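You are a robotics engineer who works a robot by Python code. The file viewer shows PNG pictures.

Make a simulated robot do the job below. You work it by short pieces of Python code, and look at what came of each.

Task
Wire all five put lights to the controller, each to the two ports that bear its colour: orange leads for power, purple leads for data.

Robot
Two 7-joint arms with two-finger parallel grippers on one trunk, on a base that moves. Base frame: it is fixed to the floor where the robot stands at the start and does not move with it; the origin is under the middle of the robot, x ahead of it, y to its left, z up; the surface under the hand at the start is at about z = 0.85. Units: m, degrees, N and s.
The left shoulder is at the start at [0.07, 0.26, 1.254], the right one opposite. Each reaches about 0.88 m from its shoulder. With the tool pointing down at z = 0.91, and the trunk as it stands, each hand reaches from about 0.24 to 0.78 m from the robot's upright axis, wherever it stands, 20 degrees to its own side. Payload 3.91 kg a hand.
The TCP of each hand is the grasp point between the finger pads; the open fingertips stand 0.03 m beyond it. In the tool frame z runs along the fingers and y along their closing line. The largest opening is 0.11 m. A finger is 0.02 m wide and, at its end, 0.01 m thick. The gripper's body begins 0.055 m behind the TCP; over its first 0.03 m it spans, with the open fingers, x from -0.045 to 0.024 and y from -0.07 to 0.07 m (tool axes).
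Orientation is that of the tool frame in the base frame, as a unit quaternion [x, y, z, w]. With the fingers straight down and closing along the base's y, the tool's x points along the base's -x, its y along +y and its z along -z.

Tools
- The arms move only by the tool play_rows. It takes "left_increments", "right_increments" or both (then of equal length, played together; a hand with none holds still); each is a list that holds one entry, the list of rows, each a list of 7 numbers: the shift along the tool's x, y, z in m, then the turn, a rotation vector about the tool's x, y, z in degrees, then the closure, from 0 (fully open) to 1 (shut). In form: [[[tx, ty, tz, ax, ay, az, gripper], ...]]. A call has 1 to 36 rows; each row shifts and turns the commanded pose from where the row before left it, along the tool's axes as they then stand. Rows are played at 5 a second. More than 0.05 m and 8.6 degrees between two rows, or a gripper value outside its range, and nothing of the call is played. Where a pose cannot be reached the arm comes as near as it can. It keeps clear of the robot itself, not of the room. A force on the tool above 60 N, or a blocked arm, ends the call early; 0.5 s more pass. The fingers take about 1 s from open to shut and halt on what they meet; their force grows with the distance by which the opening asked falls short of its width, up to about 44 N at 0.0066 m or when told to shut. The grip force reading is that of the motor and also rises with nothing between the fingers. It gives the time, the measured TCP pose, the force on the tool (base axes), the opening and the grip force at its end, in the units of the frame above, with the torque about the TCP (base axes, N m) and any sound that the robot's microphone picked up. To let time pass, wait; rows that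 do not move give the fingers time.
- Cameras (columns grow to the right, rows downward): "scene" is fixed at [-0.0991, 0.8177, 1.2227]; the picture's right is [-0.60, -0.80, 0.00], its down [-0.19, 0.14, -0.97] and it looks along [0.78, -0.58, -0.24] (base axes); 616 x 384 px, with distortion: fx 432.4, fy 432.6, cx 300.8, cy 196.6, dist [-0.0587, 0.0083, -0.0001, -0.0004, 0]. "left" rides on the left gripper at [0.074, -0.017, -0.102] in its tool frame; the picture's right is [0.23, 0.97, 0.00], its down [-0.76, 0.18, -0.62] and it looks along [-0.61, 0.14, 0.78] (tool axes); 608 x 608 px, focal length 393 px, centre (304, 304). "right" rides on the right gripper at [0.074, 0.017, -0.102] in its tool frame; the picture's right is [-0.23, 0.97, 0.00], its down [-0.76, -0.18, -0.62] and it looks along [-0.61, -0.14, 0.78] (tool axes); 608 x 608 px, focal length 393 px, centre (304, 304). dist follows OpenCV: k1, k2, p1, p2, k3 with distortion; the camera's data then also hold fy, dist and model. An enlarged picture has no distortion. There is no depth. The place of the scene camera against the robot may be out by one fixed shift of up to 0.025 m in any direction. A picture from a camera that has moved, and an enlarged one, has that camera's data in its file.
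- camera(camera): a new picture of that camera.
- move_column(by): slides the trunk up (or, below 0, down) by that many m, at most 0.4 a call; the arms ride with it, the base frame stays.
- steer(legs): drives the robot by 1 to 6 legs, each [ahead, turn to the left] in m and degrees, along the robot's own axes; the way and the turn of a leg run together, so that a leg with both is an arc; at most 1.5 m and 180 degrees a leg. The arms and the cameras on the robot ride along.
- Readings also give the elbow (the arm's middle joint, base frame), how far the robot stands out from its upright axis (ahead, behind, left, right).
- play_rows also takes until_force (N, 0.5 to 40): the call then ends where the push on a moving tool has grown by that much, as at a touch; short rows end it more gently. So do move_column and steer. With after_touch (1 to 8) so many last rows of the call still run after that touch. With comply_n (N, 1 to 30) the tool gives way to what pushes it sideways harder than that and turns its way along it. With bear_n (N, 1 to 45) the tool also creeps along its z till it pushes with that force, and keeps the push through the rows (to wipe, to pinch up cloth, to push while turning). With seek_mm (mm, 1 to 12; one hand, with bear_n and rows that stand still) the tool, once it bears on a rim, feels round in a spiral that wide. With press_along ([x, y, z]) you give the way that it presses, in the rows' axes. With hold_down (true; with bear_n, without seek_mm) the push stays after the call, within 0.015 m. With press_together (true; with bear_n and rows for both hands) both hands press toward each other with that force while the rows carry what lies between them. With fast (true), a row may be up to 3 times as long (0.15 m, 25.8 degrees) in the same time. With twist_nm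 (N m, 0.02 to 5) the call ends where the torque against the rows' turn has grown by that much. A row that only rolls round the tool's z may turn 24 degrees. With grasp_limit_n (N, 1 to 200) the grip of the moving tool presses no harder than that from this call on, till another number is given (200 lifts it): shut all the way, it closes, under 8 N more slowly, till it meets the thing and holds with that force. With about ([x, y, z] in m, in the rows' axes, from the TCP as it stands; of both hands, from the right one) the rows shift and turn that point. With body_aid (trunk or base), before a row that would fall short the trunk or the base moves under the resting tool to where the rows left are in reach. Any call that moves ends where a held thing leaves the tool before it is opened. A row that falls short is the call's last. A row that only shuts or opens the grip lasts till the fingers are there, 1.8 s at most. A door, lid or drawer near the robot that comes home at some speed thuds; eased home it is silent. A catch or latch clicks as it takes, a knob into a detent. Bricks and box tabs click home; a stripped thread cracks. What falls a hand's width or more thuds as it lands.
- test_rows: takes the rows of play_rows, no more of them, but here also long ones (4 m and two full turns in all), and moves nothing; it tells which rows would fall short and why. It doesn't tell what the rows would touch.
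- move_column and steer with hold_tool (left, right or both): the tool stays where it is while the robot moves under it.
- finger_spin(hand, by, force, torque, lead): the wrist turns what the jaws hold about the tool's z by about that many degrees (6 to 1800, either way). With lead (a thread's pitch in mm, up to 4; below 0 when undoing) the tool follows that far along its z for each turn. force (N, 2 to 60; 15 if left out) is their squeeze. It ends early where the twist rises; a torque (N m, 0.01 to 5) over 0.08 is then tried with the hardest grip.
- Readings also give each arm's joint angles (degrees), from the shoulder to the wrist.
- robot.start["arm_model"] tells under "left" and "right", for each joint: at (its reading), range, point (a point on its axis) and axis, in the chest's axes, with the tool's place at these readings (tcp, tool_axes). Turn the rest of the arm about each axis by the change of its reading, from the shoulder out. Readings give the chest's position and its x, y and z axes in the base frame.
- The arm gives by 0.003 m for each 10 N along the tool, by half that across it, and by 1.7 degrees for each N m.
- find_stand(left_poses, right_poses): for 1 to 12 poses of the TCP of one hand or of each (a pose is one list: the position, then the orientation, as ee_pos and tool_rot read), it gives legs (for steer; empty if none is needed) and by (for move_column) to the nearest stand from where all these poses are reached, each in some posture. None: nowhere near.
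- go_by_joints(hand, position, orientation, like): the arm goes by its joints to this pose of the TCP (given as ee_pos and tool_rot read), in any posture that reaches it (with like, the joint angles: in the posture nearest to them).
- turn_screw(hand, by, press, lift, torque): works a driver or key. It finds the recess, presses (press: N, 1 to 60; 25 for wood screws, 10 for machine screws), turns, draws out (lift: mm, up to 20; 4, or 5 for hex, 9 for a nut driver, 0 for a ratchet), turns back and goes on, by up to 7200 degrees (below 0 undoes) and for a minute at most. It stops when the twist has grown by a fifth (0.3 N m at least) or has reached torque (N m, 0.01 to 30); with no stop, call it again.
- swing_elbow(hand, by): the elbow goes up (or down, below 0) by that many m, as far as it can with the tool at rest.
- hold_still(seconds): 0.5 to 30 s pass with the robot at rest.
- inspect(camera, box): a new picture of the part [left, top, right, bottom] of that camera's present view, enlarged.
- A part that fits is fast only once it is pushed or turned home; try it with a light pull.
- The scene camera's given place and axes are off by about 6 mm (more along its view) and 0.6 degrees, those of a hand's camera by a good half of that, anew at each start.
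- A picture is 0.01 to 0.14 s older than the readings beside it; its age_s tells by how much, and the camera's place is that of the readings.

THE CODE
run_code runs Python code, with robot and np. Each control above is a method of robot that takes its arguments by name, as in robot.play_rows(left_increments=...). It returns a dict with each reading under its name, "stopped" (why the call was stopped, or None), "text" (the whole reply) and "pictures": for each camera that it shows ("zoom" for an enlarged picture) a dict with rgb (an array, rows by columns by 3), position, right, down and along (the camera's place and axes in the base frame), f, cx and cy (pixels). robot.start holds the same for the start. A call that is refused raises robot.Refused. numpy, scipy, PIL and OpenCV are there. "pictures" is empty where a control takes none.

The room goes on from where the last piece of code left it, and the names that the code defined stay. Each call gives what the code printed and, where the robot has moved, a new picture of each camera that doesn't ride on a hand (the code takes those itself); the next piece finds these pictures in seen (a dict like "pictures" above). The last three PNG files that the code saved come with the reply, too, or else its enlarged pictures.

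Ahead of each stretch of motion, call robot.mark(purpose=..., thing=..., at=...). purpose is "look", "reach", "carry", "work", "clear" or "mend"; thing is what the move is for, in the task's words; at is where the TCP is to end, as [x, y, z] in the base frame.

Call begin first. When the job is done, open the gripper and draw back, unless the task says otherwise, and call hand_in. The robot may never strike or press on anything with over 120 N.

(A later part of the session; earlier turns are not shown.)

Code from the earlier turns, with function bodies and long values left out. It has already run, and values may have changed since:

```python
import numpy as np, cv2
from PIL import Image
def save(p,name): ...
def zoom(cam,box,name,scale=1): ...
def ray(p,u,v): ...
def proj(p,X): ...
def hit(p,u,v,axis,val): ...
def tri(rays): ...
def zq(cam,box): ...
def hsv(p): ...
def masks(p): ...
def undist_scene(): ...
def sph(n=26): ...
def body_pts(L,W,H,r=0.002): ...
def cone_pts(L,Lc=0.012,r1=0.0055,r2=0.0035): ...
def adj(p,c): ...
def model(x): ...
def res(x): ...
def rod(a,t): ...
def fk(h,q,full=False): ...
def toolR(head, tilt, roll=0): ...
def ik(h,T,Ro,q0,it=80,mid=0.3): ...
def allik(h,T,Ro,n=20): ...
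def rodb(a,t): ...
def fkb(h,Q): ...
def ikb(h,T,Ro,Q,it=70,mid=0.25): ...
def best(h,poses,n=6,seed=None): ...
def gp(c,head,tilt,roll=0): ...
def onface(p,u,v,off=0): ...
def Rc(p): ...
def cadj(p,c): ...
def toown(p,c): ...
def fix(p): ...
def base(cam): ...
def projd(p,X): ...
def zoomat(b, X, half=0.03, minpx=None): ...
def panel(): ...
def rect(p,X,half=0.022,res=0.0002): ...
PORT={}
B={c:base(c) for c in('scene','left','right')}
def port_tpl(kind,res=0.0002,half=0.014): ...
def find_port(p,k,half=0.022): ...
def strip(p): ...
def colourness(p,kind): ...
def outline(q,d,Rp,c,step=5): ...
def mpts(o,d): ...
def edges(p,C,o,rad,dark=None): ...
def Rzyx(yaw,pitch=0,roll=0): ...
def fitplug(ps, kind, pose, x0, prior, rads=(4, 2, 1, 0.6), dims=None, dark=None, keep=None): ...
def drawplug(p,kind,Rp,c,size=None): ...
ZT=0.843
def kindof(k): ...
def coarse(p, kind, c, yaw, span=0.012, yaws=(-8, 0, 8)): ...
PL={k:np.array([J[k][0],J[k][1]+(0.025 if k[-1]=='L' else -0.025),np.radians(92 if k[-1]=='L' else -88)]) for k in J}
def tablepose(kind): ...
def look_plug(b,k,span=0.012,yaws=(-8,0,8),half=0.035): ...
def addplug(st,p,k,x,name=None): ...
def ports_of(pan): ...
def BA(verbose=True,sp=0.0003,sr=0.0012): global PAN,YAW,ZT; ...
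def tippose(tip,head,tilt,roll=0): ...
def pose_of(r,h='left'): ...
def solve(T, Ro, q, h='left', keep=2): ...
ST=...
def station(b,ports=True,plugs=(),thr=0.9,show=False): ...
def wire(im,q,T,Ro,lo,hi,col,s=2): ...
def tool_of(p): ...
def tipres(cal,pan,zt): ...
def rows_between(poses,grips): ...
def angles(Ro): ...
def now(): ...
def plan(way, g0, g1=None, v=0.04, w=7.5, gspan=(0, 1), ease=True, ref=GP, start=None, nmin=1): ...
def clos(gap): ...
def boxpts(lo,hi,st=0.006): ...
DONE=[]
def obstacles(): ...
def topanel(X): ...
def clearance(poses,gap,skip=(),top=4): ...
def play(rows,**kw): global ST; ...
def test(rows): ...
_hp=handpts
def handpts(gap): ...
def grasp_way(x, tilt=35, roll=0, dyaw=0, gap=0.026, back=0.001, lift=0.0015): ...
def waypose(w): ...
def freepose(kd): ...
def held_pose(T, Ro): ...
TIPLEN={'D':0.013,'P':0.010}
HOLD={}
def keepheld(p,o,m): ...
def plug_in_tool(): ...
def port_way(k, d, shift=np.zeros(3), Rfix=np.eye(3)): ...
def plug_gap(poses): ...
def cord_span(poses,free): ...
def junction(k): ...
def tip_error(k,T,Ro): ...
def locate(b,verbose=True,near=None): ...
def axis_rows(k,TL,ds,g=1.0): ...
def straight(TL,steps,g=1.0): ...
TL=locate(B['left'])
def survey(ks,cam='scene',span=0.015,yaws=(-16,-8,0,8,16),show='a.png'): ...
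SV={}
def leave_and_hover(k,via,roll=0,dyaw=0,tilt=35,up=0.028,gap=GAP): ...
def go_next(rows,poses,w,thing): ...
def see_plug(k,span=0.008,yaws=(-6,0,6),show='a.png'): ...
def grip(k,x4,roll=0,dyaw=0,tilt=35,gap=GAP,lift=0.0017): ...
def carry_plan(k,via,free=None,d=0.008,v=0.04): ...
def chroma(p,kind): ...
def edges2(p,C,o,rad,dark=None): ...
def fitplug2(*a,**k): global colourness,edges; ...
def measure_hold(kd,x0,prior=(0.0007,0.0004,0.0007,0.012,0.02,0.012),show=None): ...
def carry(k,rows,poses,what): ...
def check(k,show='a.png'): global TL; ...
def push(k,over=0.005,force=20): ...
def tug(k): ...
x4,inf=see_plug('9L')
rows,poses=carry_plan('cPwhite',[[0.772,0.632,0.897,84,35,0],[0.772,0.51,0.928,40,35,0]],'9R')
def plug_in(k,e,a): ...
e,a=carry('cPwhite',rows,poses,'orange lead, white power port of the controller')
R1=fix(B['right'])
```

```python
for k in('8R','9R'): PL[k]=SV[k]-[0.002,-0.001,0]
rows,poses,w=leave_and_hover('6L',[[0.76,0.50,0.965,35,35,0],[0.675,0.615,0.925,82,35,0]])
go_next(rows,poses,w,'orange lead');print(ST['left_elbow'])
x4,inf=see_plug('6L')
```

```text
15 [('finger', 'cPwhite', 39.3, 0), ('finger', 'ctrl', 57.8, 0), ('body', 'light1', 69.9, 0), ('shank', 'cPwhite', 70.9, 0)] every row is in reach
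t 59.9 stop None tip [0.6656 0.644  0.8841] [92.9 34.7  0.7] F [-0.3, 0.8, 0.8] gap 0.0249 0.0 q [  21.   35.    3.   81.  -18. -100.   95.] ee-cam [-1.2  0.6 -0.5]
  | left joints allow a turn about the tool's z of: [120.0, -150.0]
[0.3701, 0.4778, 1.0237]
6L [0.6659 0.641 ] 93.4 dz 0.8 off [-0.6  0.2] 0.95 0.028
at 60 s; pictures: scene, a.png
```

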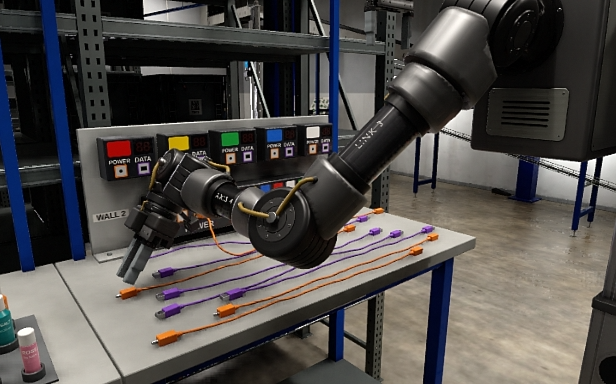

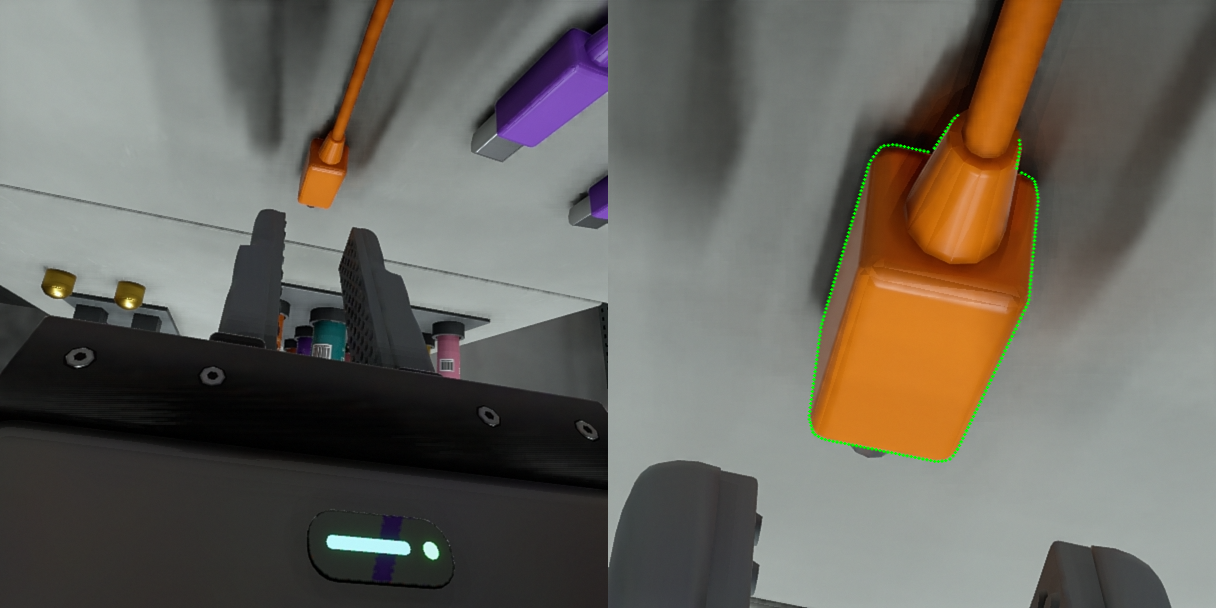

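```python
grip('6L',x4)
rows,poses=carry_plan('cPgreen',[[0.668,0.622,0.90,86,35,0],[0.725,0.535,0.935,42,35,0]],'6R')
if ST['left_finger_gap']>0.012 and test(rows)=='every row is in reach':
    e,a=carry('cPgreen',rows,poses,'orange lead, green power port of the controller')
    ok=plug_in('cPgreen',e,a)
def overview():
    B['right']=base('right');save(B['right'],'r.png');zoom('scene',[90,150,450,375],'b',1.9)
overview()
```

```text
t 61.6 stop None tip [0.6665 0.6436 0.8556] [93.5 35.2 -0.3] F [0.1, 0.5, 0.7] gap 0.0136 43.6 q [ 20.  35.  -1.  78. -16. -96.  98.] ee-cam [ 0.8  0.2 -0.7]
  | left joints allow a turn about the tool's z of: [330.0, -160.0]
elbow [0.366, 0.4761, 1.0235]
expect [ 2.4483  0.2    29.8176]
hold [ 0.67  0.28 30.18] [-0.36  0.22  0.33] 0.61 0.035 [0.32 0.13 0.58]
15 [('finger', 'ctrl', 22.2, 15), ('shank', 'ctrl', 39.6, 15), ('body', 'light1', 43.8, 15), ('body', 'light0', 44.4, 15)] tip gap 8.0 span 0.539 every row is in reach
t 65.1 stop None tip [0.8312 0.4902 0.9241] [ 2.1 35.1 -0.2] F [-0.1, -0.4, -0.7] gap 0.0136 43.8 q [ 35.  11.  38.  77. -53. -80.  15.] ee-cam [ 0.2  0.1 -1.2]
  | left joints allow a turn about the tool's z of: [260.0, -350.0]
hold [ 0.58  0.33 30.36] [-0.03  0.16  0.31] 0.65 0.019 [0.24 0.11 0.45]
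locate {'cPgreen': (15, 0.05), 'cPred': (76, 0.02), 'cPwhite': (38, 0.07)} dT [-0.85  0.6  -0.67] dR [ 0.05  0.01 -0.  ] band -0.02
tip against port [-8.27 -1.68  0.18] [0.13 0.1  0.42]
t 67.5 stop None tip [0.8498 0.4928 0.9236] [ 1.4 35.1 -0.5] F [-9.0, -1.4, 1.7] gap 0.0136 44.1 q [ 37.  15.  33.  71. -50. -76.  16.] ee-cam [ 0.6 -0.6 -1.1]
  | left joints allow a turn about the tool's z of: [260.0, -350.0]
  | heard: snap
hold [ 0.57  0.35 30.4 ] [0.06 0.13 0.44] 0.62 0.011 [0.23 0.1  0.43]
locate {'cPgreen': (11, 0.03), 'cPred': (76, 0.01), 'cPwhite': (40, 0.04)} dT [-0.65  0.6  -0.6 ] dR [ 0.03  0.01 -0.01] band -0.03
tip against port [10.64  0.06 -0.31] [-0.04  0.05 -0.22]
t 68.4 stop None tip [0.8499 0.4925 0.924 ] [ 1.4 35.7 -0.5] F [1.0, -1.9, 3.0] gap 0.0136 44.2 q [ 37.  14.  34.  72. -51. -76.  16.] ee-cam [ 1.  -0.3 -0.7]
  | left joints allow a turn about the tool's z of: [260.0, -350.0]
hold [ 0.56  0.35 30.43] [0.02 0.12 0.41] 0.62 0.011 [0.23 0.1  0.43]
locate {'cPgreen': (11, 0.02), 'cPred': (76, 0.01), 'cPwhite': (41, 0.03)} dT [-0.73  0.87 -1.19] dR [ 0.03  0.02 -0.  ] band -0.03
tip against port [10.71  0.04 -0.25] [-0.11 -0.51 -0.24]
pull 0.9 N; depth 10.6 -> 10.7 holds
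b (385, 616, 3) 724.4 361.4 79.0
at 68 s; pictures: scene, a.png, r.png, b.png
```

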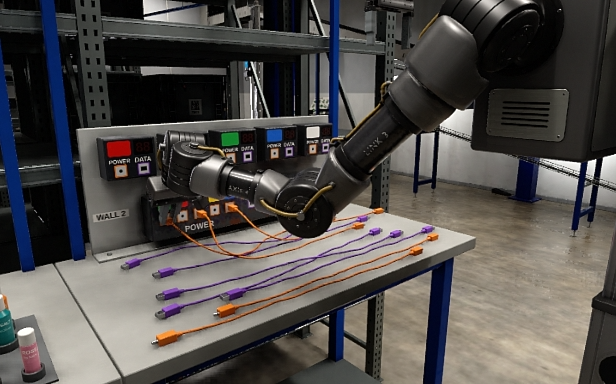

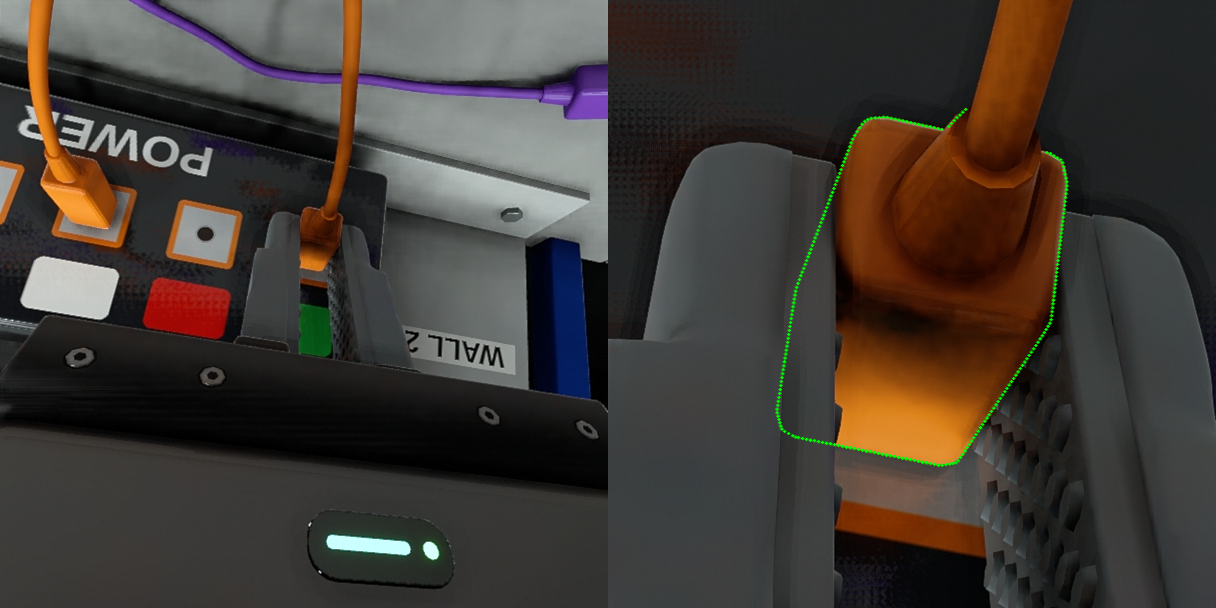

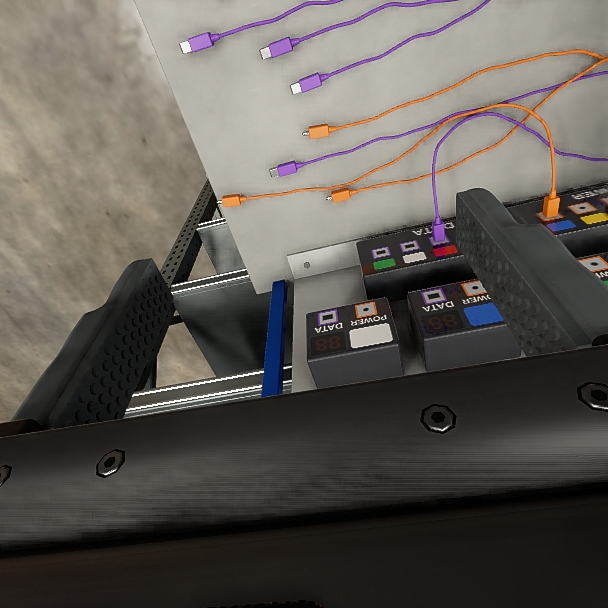

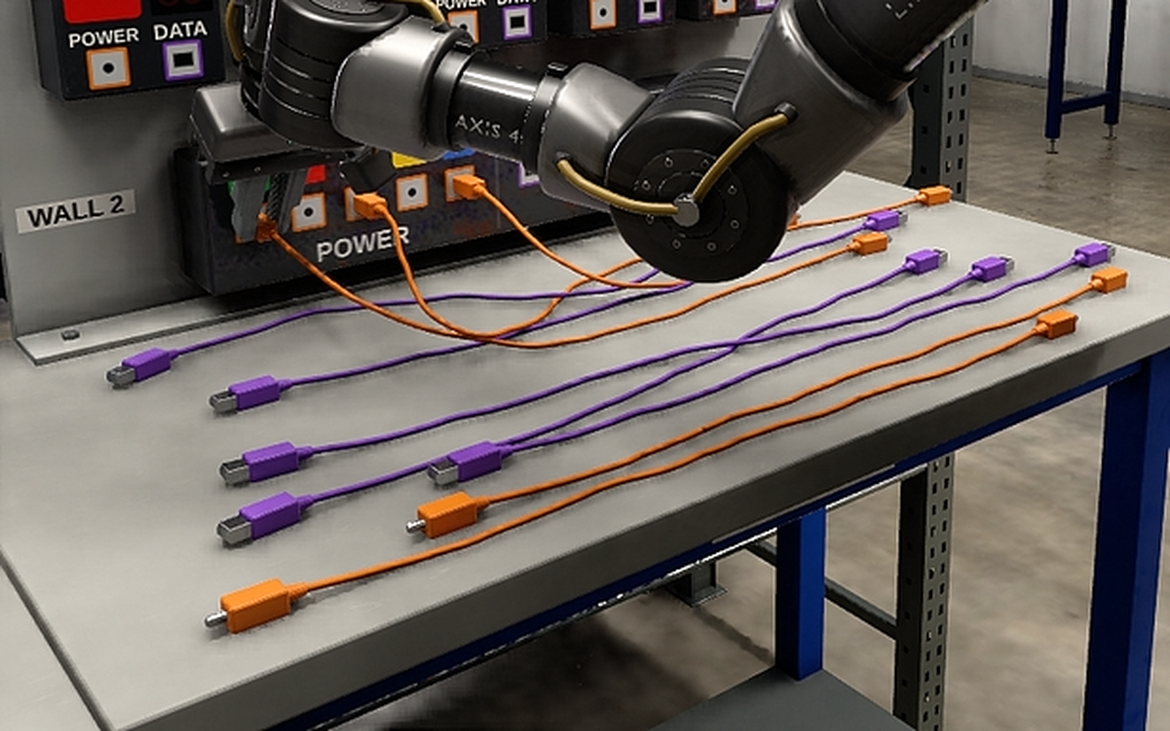

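```python
PL['6R']=np.array([0.703,0.028,np.radians(-88)]);survey(['6R'],'right',show=None);PL['6R']=SV['6R']-[0.002,-0.001,0]
rows,poses,w=leave_and_hover('6R',[[0.765,0.40,0.975,-12,35,0],[0.715,0.16,0.965,-60,35,0],[0.703,0.055,0.92,-84,35,0]])
go_next(rows,poses,w,'orange lead');print(ST['left_elbow'])
x4,inf=see_plug('6R')
```

```text
6R [0.7027 0.0233] -94.1 moved [-0.3 -4.7] 1.0 0.049
17 [('finger', 'cPgreen', 56.0, 0), ('finger', 'cPwhite', 56.3, 0), ('finger', 'ctrl', 68.0, 0), ('body', 'cDred', 80.3, 14)] every row is in reach
t 76.0 stop None tip [0.6987 0.0209 0.8832] [-93.7  35.2  -0.7] F [-1.1, 0.3, 0.2] gap 0.0248 0.0 q [ 61.  20. -72.  79. -66.  -3.  44.] ee-cam [-0.4 -0.9 -0.9]
  | left joints allow a turn about the tool's z of: [250.0, -140.0]
[0.5536, 0.3673, 1.1335]
6R [0.6983 0.0211] -93.9 dz 0.8 off [-2.4 -3.2] 0.99 0.019
at 76 s; pictures: scene, a.png
```

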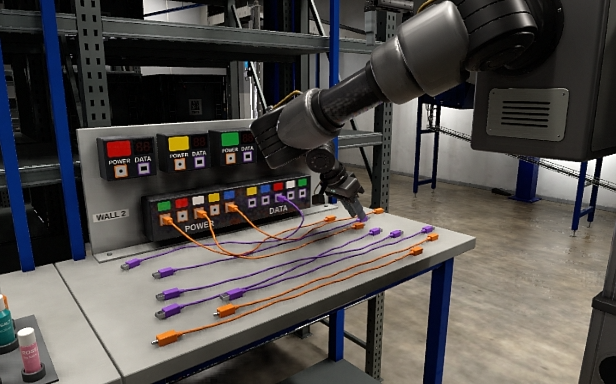

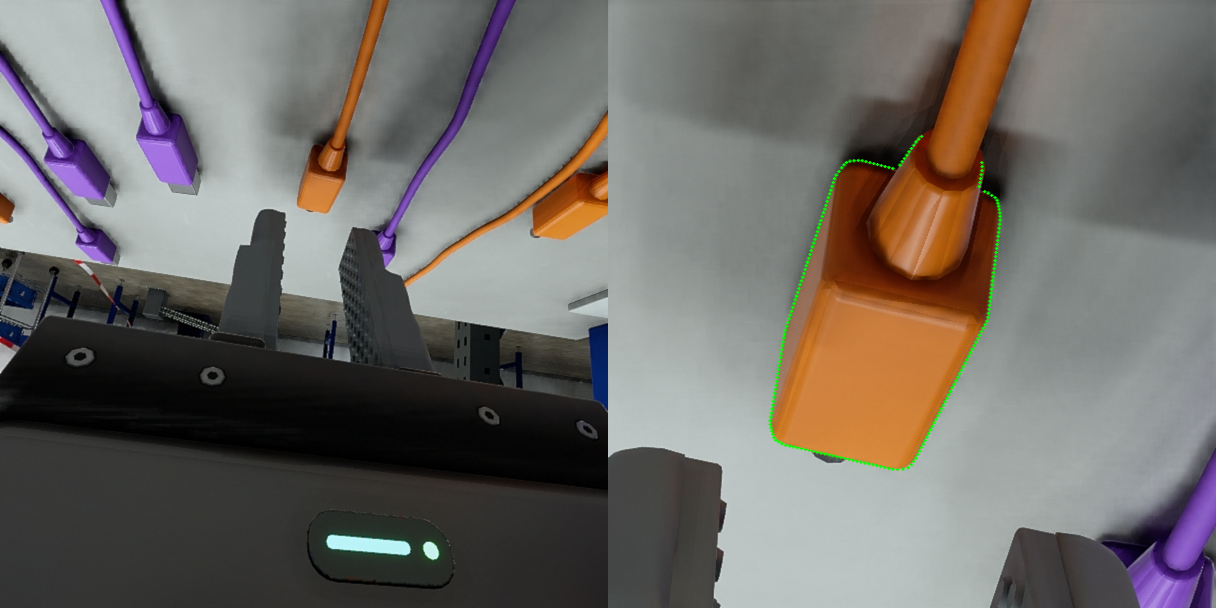

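```python
_grip=grip
def grip(k,x4,**kw):
    kw.setdefault('lift',0.0022);return _grip(k,x4,**kw)
grip('6R',x4)
def port_junction(k): return PORT[k]-panel()[0]*0.06
def carry_plan(k,via,free=None,d=0.008,v=0.04):
    we=port_way(k,d);n,t,Z=panel()
    rows,poses=plan(via+[np.r_[we[:3]-0.024*n+[0,0,0.001],we[3:]],we],1,v=v,w=8)
    fj=None if free is None else port_junction(free) if free in PORT else junction(free)
    print(len(rows),clearance(poses,0.015,skip=('table',)),'tip gap',plug_gap(poses),'span',cord_span(poses,fj) if free else None,test(rows));return rows,poses
rows,poses=carry_plan('lPgreen',[[0.70,0.04,0.905,-88,35,0],[0.715,0.17,1.01,-45,35,0],[0.765,0.285,1.05,-8,35,0]],'cPgreen')
```

```text
t 77.7 stop None tip [0.6999 0.0212 0.8574] [-94.2  35.1   0.1] F [-0.9, 1.0, 0.9] gap 0.0137 43.6 q [ 59.  19. -73.  75. -63.  -3.  39.] ee-cam [0.8 0.4 1.4]
  | left joints allow a turn about the tool's z of: [250.0, -140.0]
elbow [0.5538, 0.3606, 1.1216]
expect [ 2.8309  0.2    30.1602]
hold [ 1.38  0.28 30.84] [ 0.43 -0.18  0.18] 0.63 0.026 [0.37 0.16 0.7 ]
15 [('finger', 'light2', 21.9, 15), ('shank', 'light2', 39.1, 15), ('finger', 'light1', 43.4, 15), ('body', 'light1', 49.8, 15)] tip gap 8.0 span 0.463 every row is in reach
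at 78 s; pictures: scene, a.png
```

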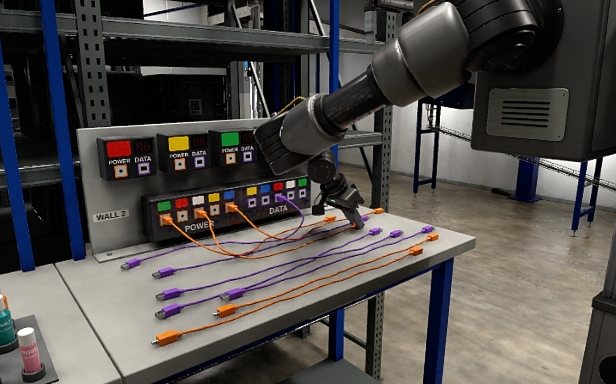

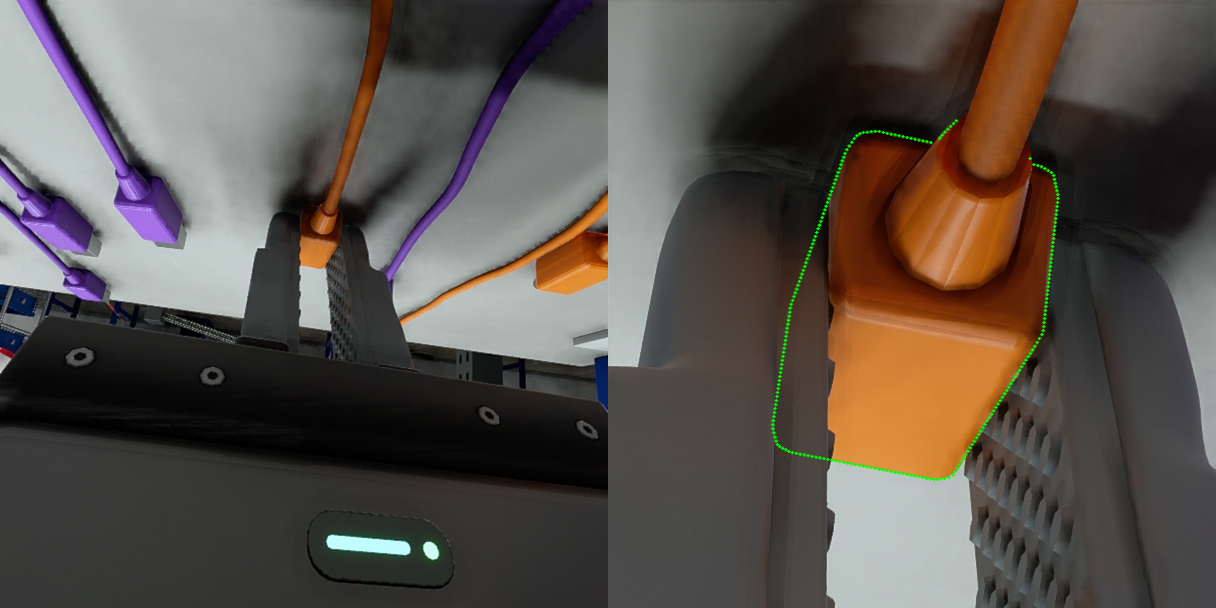

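```python
e,a=carry('lPgreen',rows,poses,'orange lead, power port of the green light');print(ST['left_elbow'])
overview()
```

```text
t 81.1 stop None tip [0.8345 0.3104 1.0502] [ 1.5 35.   0.1] F [0.0, 0.2, -0.2] gap 0.0137 43.3 q [ 88.  43. -86.  97. -70. -29. 139.] ee-cam [ 0.5 -0.8 -1.4]
  | left joints allow a turn about the tool's z of: [330.0, -40.0]
hold [ 1.45  0.47 30.88] [ 0.02 -0.32  0.16] 0.62 0.023 [0.23 0.11 0.44]
locate {'cPred': (76, 0.06), 'cPwhite': (37, 0.14), 'cPyellow': (73, 0.05), 'cPblue': (28, 0.05), 'cDyellow': (76, 0.06), 'cDblue': (38, 0.05), 'lPyellow': (76, 0.04), 'lDyellow': (76, 0.04), 'lPgreen': (18, 0.04), 'lDgreen': (76, 0.03)} dT [-0.83  0.54  0.41] dR [0.04 0.01 0.02] band -0.02
tip against port [-10.66  -0.53   1.47] [ 0.32 -0.31 -0.17]
[0.5269, 0.4954, 1.2991]
b (385, 616, 3) 724.4 361.4 79.0
at 81 s; pictures: scene, a.png, r.png, b.png
```

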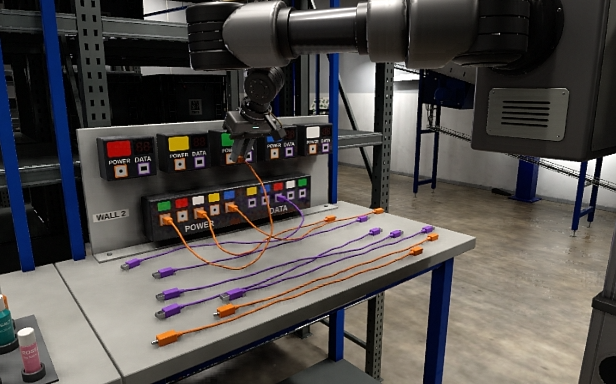

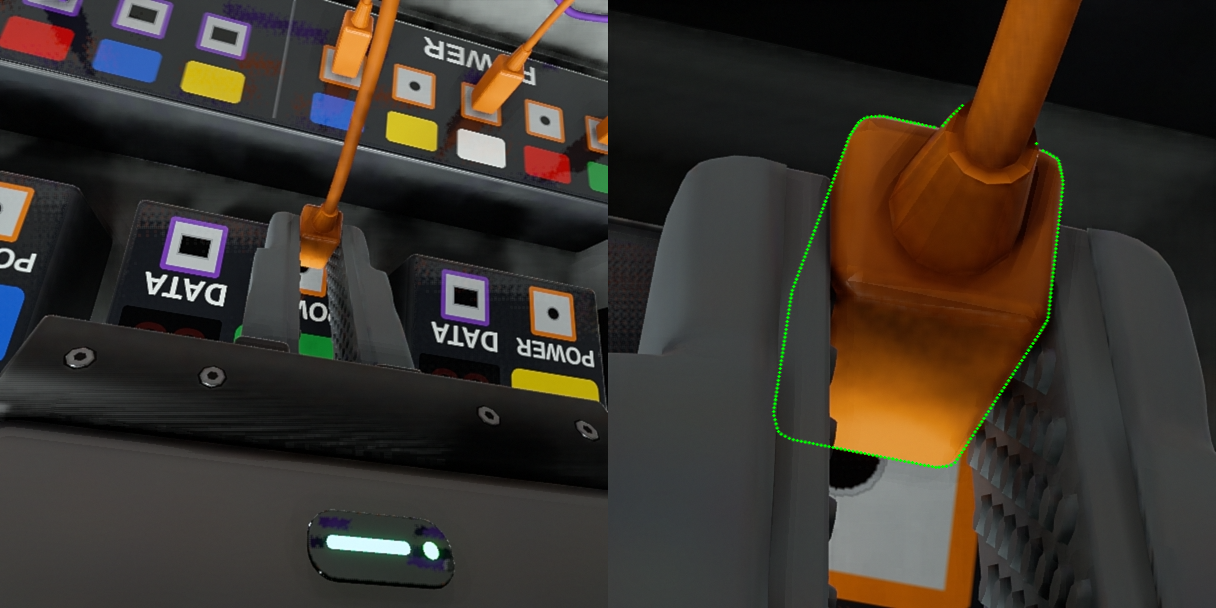

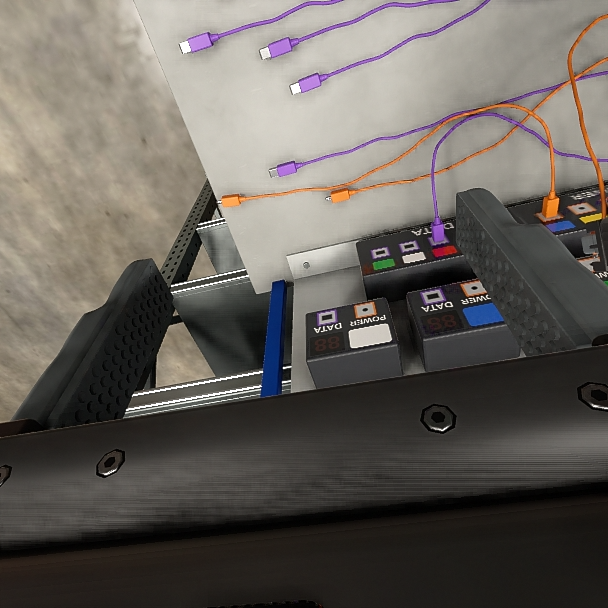

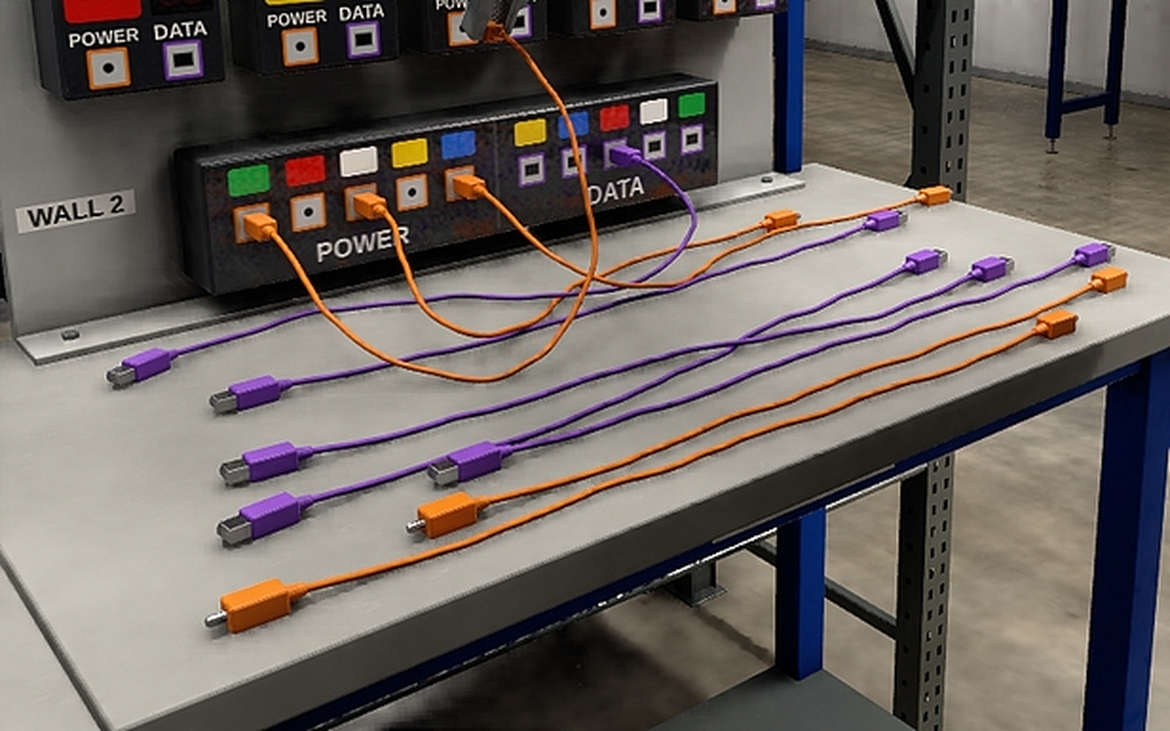

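```python
ok=plug_in('lPgreen',e,a)
survey(['7R'],'right',show=None)
```

```text
t 83.6 stop None tip [0.8548 0.3124 1.0494] [ 1.5 34.2 -0.1] F [-9.6, 0.3, 0.0] gap 0.0137 43.8 q [ 88.  41. -86.  90. -69. -27. 134.] ee-cam [ 0.4 -0.9 -1.2]
  | left joints allow a turn about the tool's z of: [320.0, -40.0]
  | heard: snap
hold [ 1.35  0.31 30.98] [ 0.1  -0.26  0.18] 0.63 0.017 [0.24 0.1  0.45]
locate {'cPred': (76, 0.06), 'cPwhite': (37, 0.14), 'cPyellow': (76, 0.05), 'cPblue': (25, 0.06), 'lPyellow': (57, 0.03), 'lDyellow': (76, 0.03), 'lPgreen': (11, 0.03), 'lDgreen': (76, 0.03)} dT [-0.72 -0.03  0.09] dR [0.02 0.05 0.01] band -0.03
tip against port [ 9.85  0.15 -0.07] [ 0.07  0.54 -0.1 ]
t 84.5 stop None tip [0.8546 0.3111 1.0487] [ 1.5 34.8 -0.3] F [1.0, 1.8, 0.2] gap 0.0137 43.6 q [ 88.  42. -86.  91. -68. -28. 134.] ee-cam [-0.   0.5 -1.5]
  | left joints allow a turn about the tool's z of: [320.0, -40.0]
hold [ 1.32  0.33 31.02] [ 0.15 -0.29  0.24] 0.63 0.018 [0.23 0.1  0.43]
locate {'cPred': (76, 0.05), 'cPwhite': (38, 0.14), 'cPyellow': (76, 0.06), 'cPblue': (25, 0.06), 'lPyellow': (57, 0.04), 'lDyellow': (76, 0.03), 'lPgreen': (11, 0.01), 'lDgreen': (76, 0.02)} dT [-0.58  1.37  0.58] dR [0.1  0.03 0.02] band -0.03
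tip against port [9.9  0.2  0.01] [ 0.02 -0.06 -0.05]
pull 1.1 N; depth 9.8 -> 9.9 holds
7R [ 0.7415 -0.0331] -87.5 moved [-0.  -0.7] 1.0 0.028
at 85 s; pictures: scene, a.png
```

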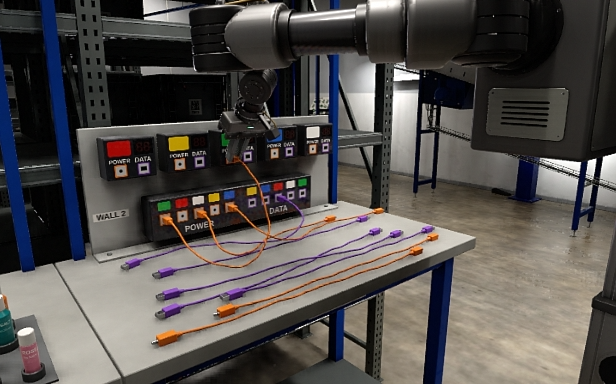

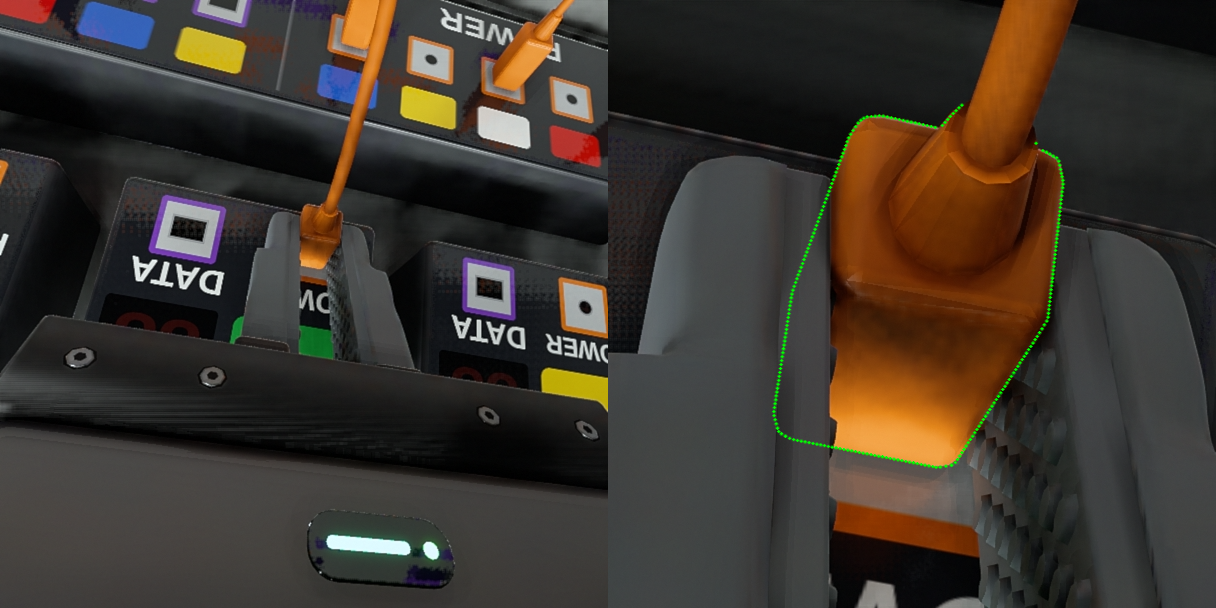

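```python
def tug(k):
    n,t,Z=panel();f=-np.array(ST['left_force'])@n;d=max(f,0)*0.00041+0.0014
    d0=tip_error(k,*TL)[0][0];play(straight(TL,[-d*0.55,-d*0.45,0,0]));e,a=check(k);f=np.array(ST['left_force'])@n
    ok=f>0.5 and e[0]>TIPLEN[HOLD['kd']]-0.0012;print('pull',round(f,1),'N; depth',round(d0*1000,1),'->',round(e[0]*1000,1),'holds' if ok else 'CHECK')
    if ok: DONE.append(k)
    return ok
rows,poses,w=leave_and_hover('7R',[[0.775,0.19,1.06,-15,35,0],[0.745,0.02,0.96,-72,35,0]])
go_next(rows,poses,w,'purple lead');print(ST['left_elbow'])
x4,inf=see_plug('7R')
```

```text
16 [('finger', 'lPgreen', 42.7, 0), ('finger', 'light2', 63.7, 0), ('shank', 'lPgreen', 64.3, 0), ('finger', 'light3', 72.6, 0)] every row is in reach
t 88.6 stop None tip [ 0.7399 -0.0362  0.8827] [-87.5  35.2   0. ] F [-0.1, 0.0, 0.8] gap 0.0246 0.1 q [ 74.  12. -96.  71. -45.   6.  59.] ee-cam [-0.  -0.7 -0.6]
  | left joints allow a turn about the tool's z of: [260.0, -140.0]
[0.5923, 0.3118, 1.1928]
7R [ 0.74   -0.0354] -87.6 dz 0.1 off [-1.5 -3.1] 0.96 0.026
at 89 s; pictures: scene, a.png
```

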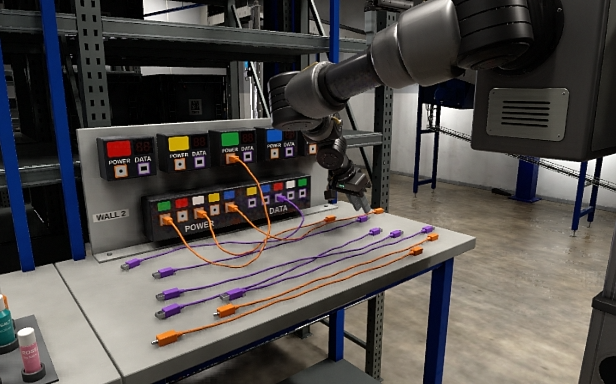

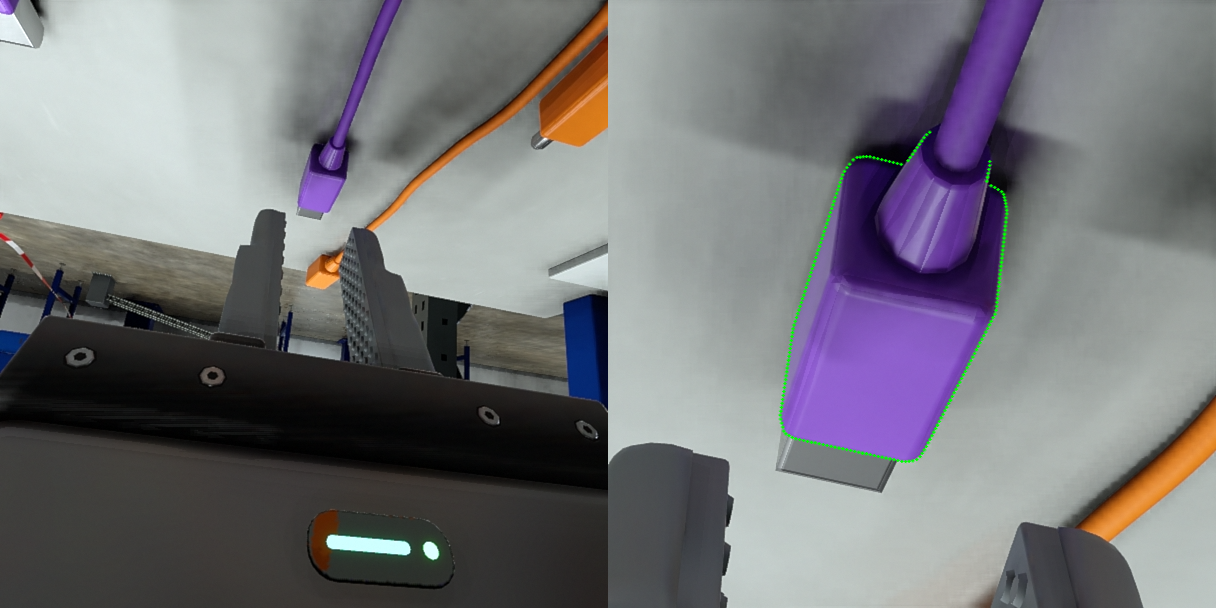

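```python
grip('7R',x4)
rows,poses=carry_plan('cDyellow',[[0.715,-0.022,0.89,-82,35,0],[0.675,0.05,0.925,-55,35,0],[0.70,0.175,0.958,-20,35,0],[0.77,0.243,0.943,-2,35,0]],'7L')
```

```text
t 91.1 stop None tip [ 0.7406 -0.036   0.8579] [-87.3  34.6  -0.1] F [0.5, -0.4, -0.4] gap 0.0139 44.6 q [ 72.  11. -99.  68. -43.   7.  58.] ee-cam [1.1 0.5 0.7]
  | left joints allow a turn about the tool's z of: [260.0, -160.0]
elbow [0.5895, 0.304, 1.1802]
expect [ 2.8309  0.2    30.1602]
hold [ 3.01  0.23 31.23] [-0.03 -0.69  0.04] 0.6 0.04 [0.45 0.2  0.88]
15 [('body', 'lPgreen', 13.5, 15), ('finger', 'ctrl', 23.9, 15), ('shank', 'ctrl', 40.8, 15), ('finger', 'cPblue', 42.1, 14)] tip gap 8.0 span 0.538 every row is in reach
at 91 s; pictures: scene, a.png
```

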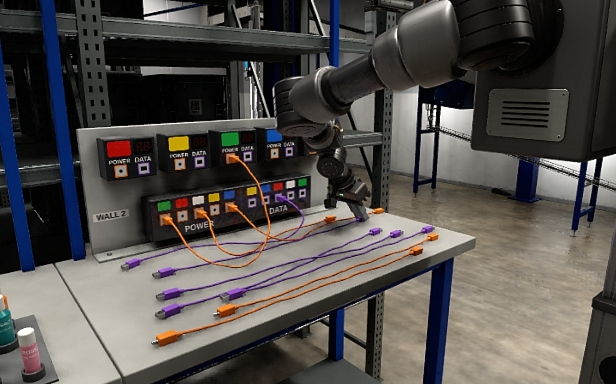

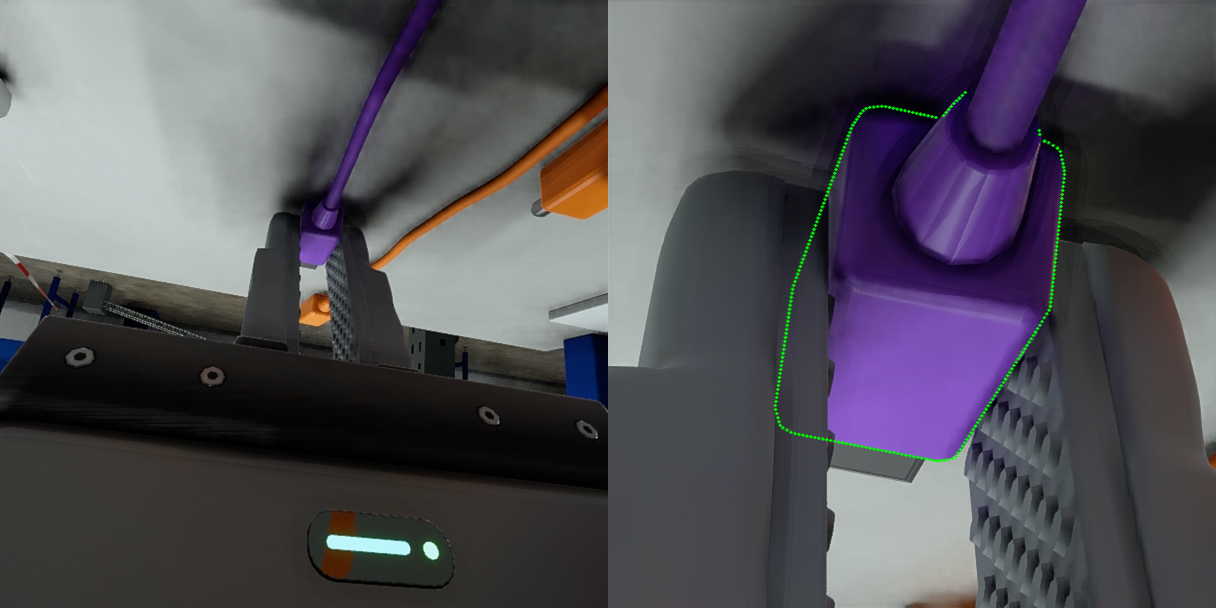

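```python
print(clearance([waypose(port_way('cDyellow',d)) for d in(0,-0.006,-0.0125)],0.015,skip=('table',)))
T_,R_=waypose(port_way('cDyellow',-0.0125))
for X in([-0.045,0.06,-0.055],[-0.045,0.06,-0.075],[-0.024,0.06,-0.10],[-0.045,0.04,-0.11]): print(X,(topanel(T_+R_@np.array(X))-topanel(PORT['lPgreen'])).round(4))
T,Ro=tool_of(B['left']);p=zoomat(B['scene'],T-Ro[:,2]*0.06,0.07);im=cv2.resize(p['rgb'],None,fx=2,fy=2,interpolation=cv2.INTER_CUBIC);im=np.clip((im/255.)**0.6*255,0,255).astype(np.uint8)
wire(im,fix(p),T,Ro,[-0.045,-0.062,-0.075],[0.024,0.062,-0.055],(0,255,0));wire(im,fix(p),T,Ro,[-0.024,-0.062,-0.10],[0.024,0.062,-0.075],(255,255,0));Image.fromarray(im).save('a.png')
```

```text
[('body', 'lPgreen', 2.4, 2), ('finger', 'ctrl', 3.4, 2), ('shank', 'ctrl', 20.3, 2), ('body', 'light3', 23.9, 2)]
[-0.045, 0.06, -0.055] [-0.023   0.0009 -0.0269]
[-0.045, 0.06, -0.075] [-0.0343  0.0009 -0.0104]
[-0.024, 0.06, -0.1] [-0.0657  0.0009 -0.0016]
[-0.045, 0.04, -0.11] [-0.054  -0.0191  0.0185]
at 91 s; pictures: a.png
```

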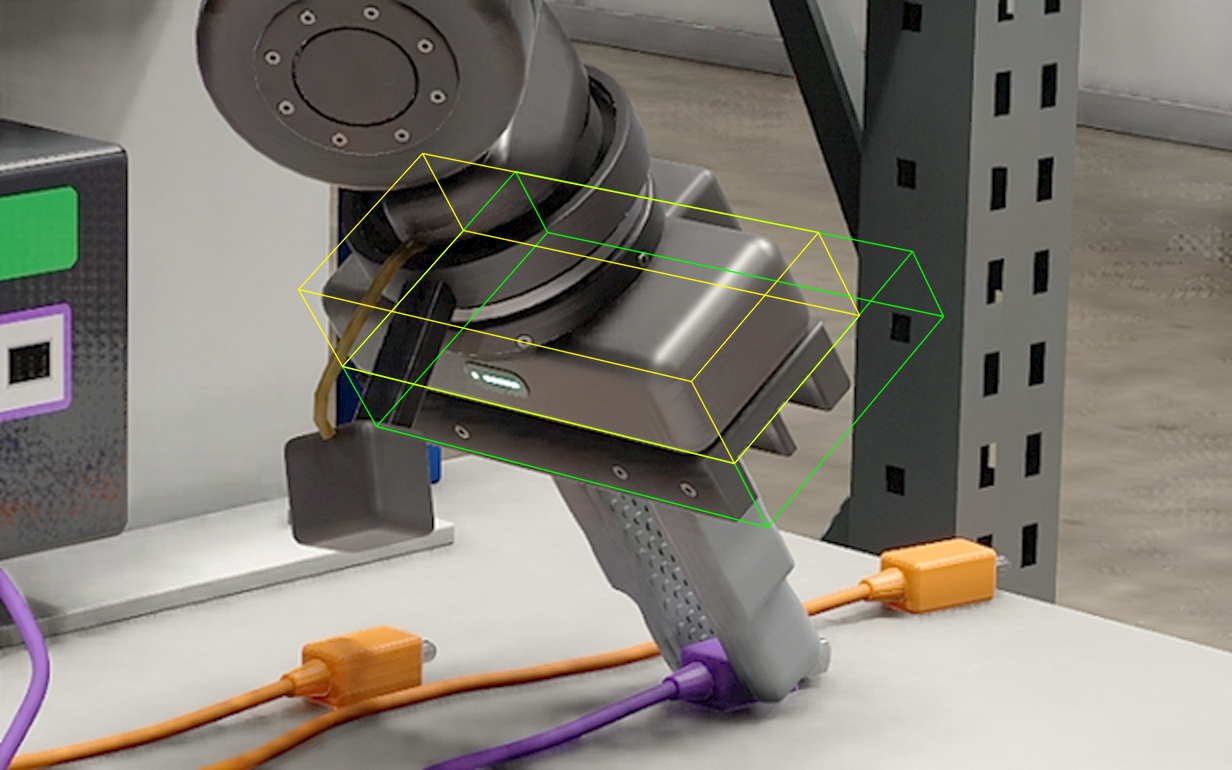

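```python
def handpts(gap):
    H=_hp(gap);H['body']=np.vstack([boxpts([-0.025,-0.059,-0.10],[0.025,0.059,-0.055]),boxpts([-0.045,-0.03,-0.105],[0.0,0.03,-0.058]),boxpts([-0.04,-0.04,-0.135],[0.04,0.04,-0.10]),boxpts([-0.045,-0.045,-0.235],[0.045,0.045,-0.135],0.01)]);return H
e,a=carry('cDyellow',rows,poses,'purple lead, yellow data port of the controller');overview()
```

```text
t 94.7 stop None tip [0.8376 0.2558 0.9228] [ 1.6 34.5 -0.3] F [-0.7, -0.1, -0.5] gap 0.0139 44.2 q [ 76.  35. -92.  89. -54. -38. 134.] ee-cam [-1.1 -1.1 -1.9]
  | left joints allow a turn about the tool's z of: [330.0, -250.0]
hold [ 2.91  0.32 31.54] [-0.3  -0.63  0.04] 0.63 0.025 [0.24 0.11 0.47]
locate {'cPwhite': (45, 0.03), 'cPyellow': (50, 0.05), 'cPblue': (43, 0.02), 'cDyellow': (18, 0.07), 'cDblue': (76, 0.04), 'cDred': (40, 0.07)} dT [-0.66 -0.58  0.88] dR [ 0.04 -0.01 -0.03] band -0.01
tip against port [-6.94  2.29 -1.75] [-0.23 -0.18 -0.41]
b (385, 616, 3) 724.4 361.4 79.0
at 95 s; pictures: scene, a.png, r.png, b.png
```

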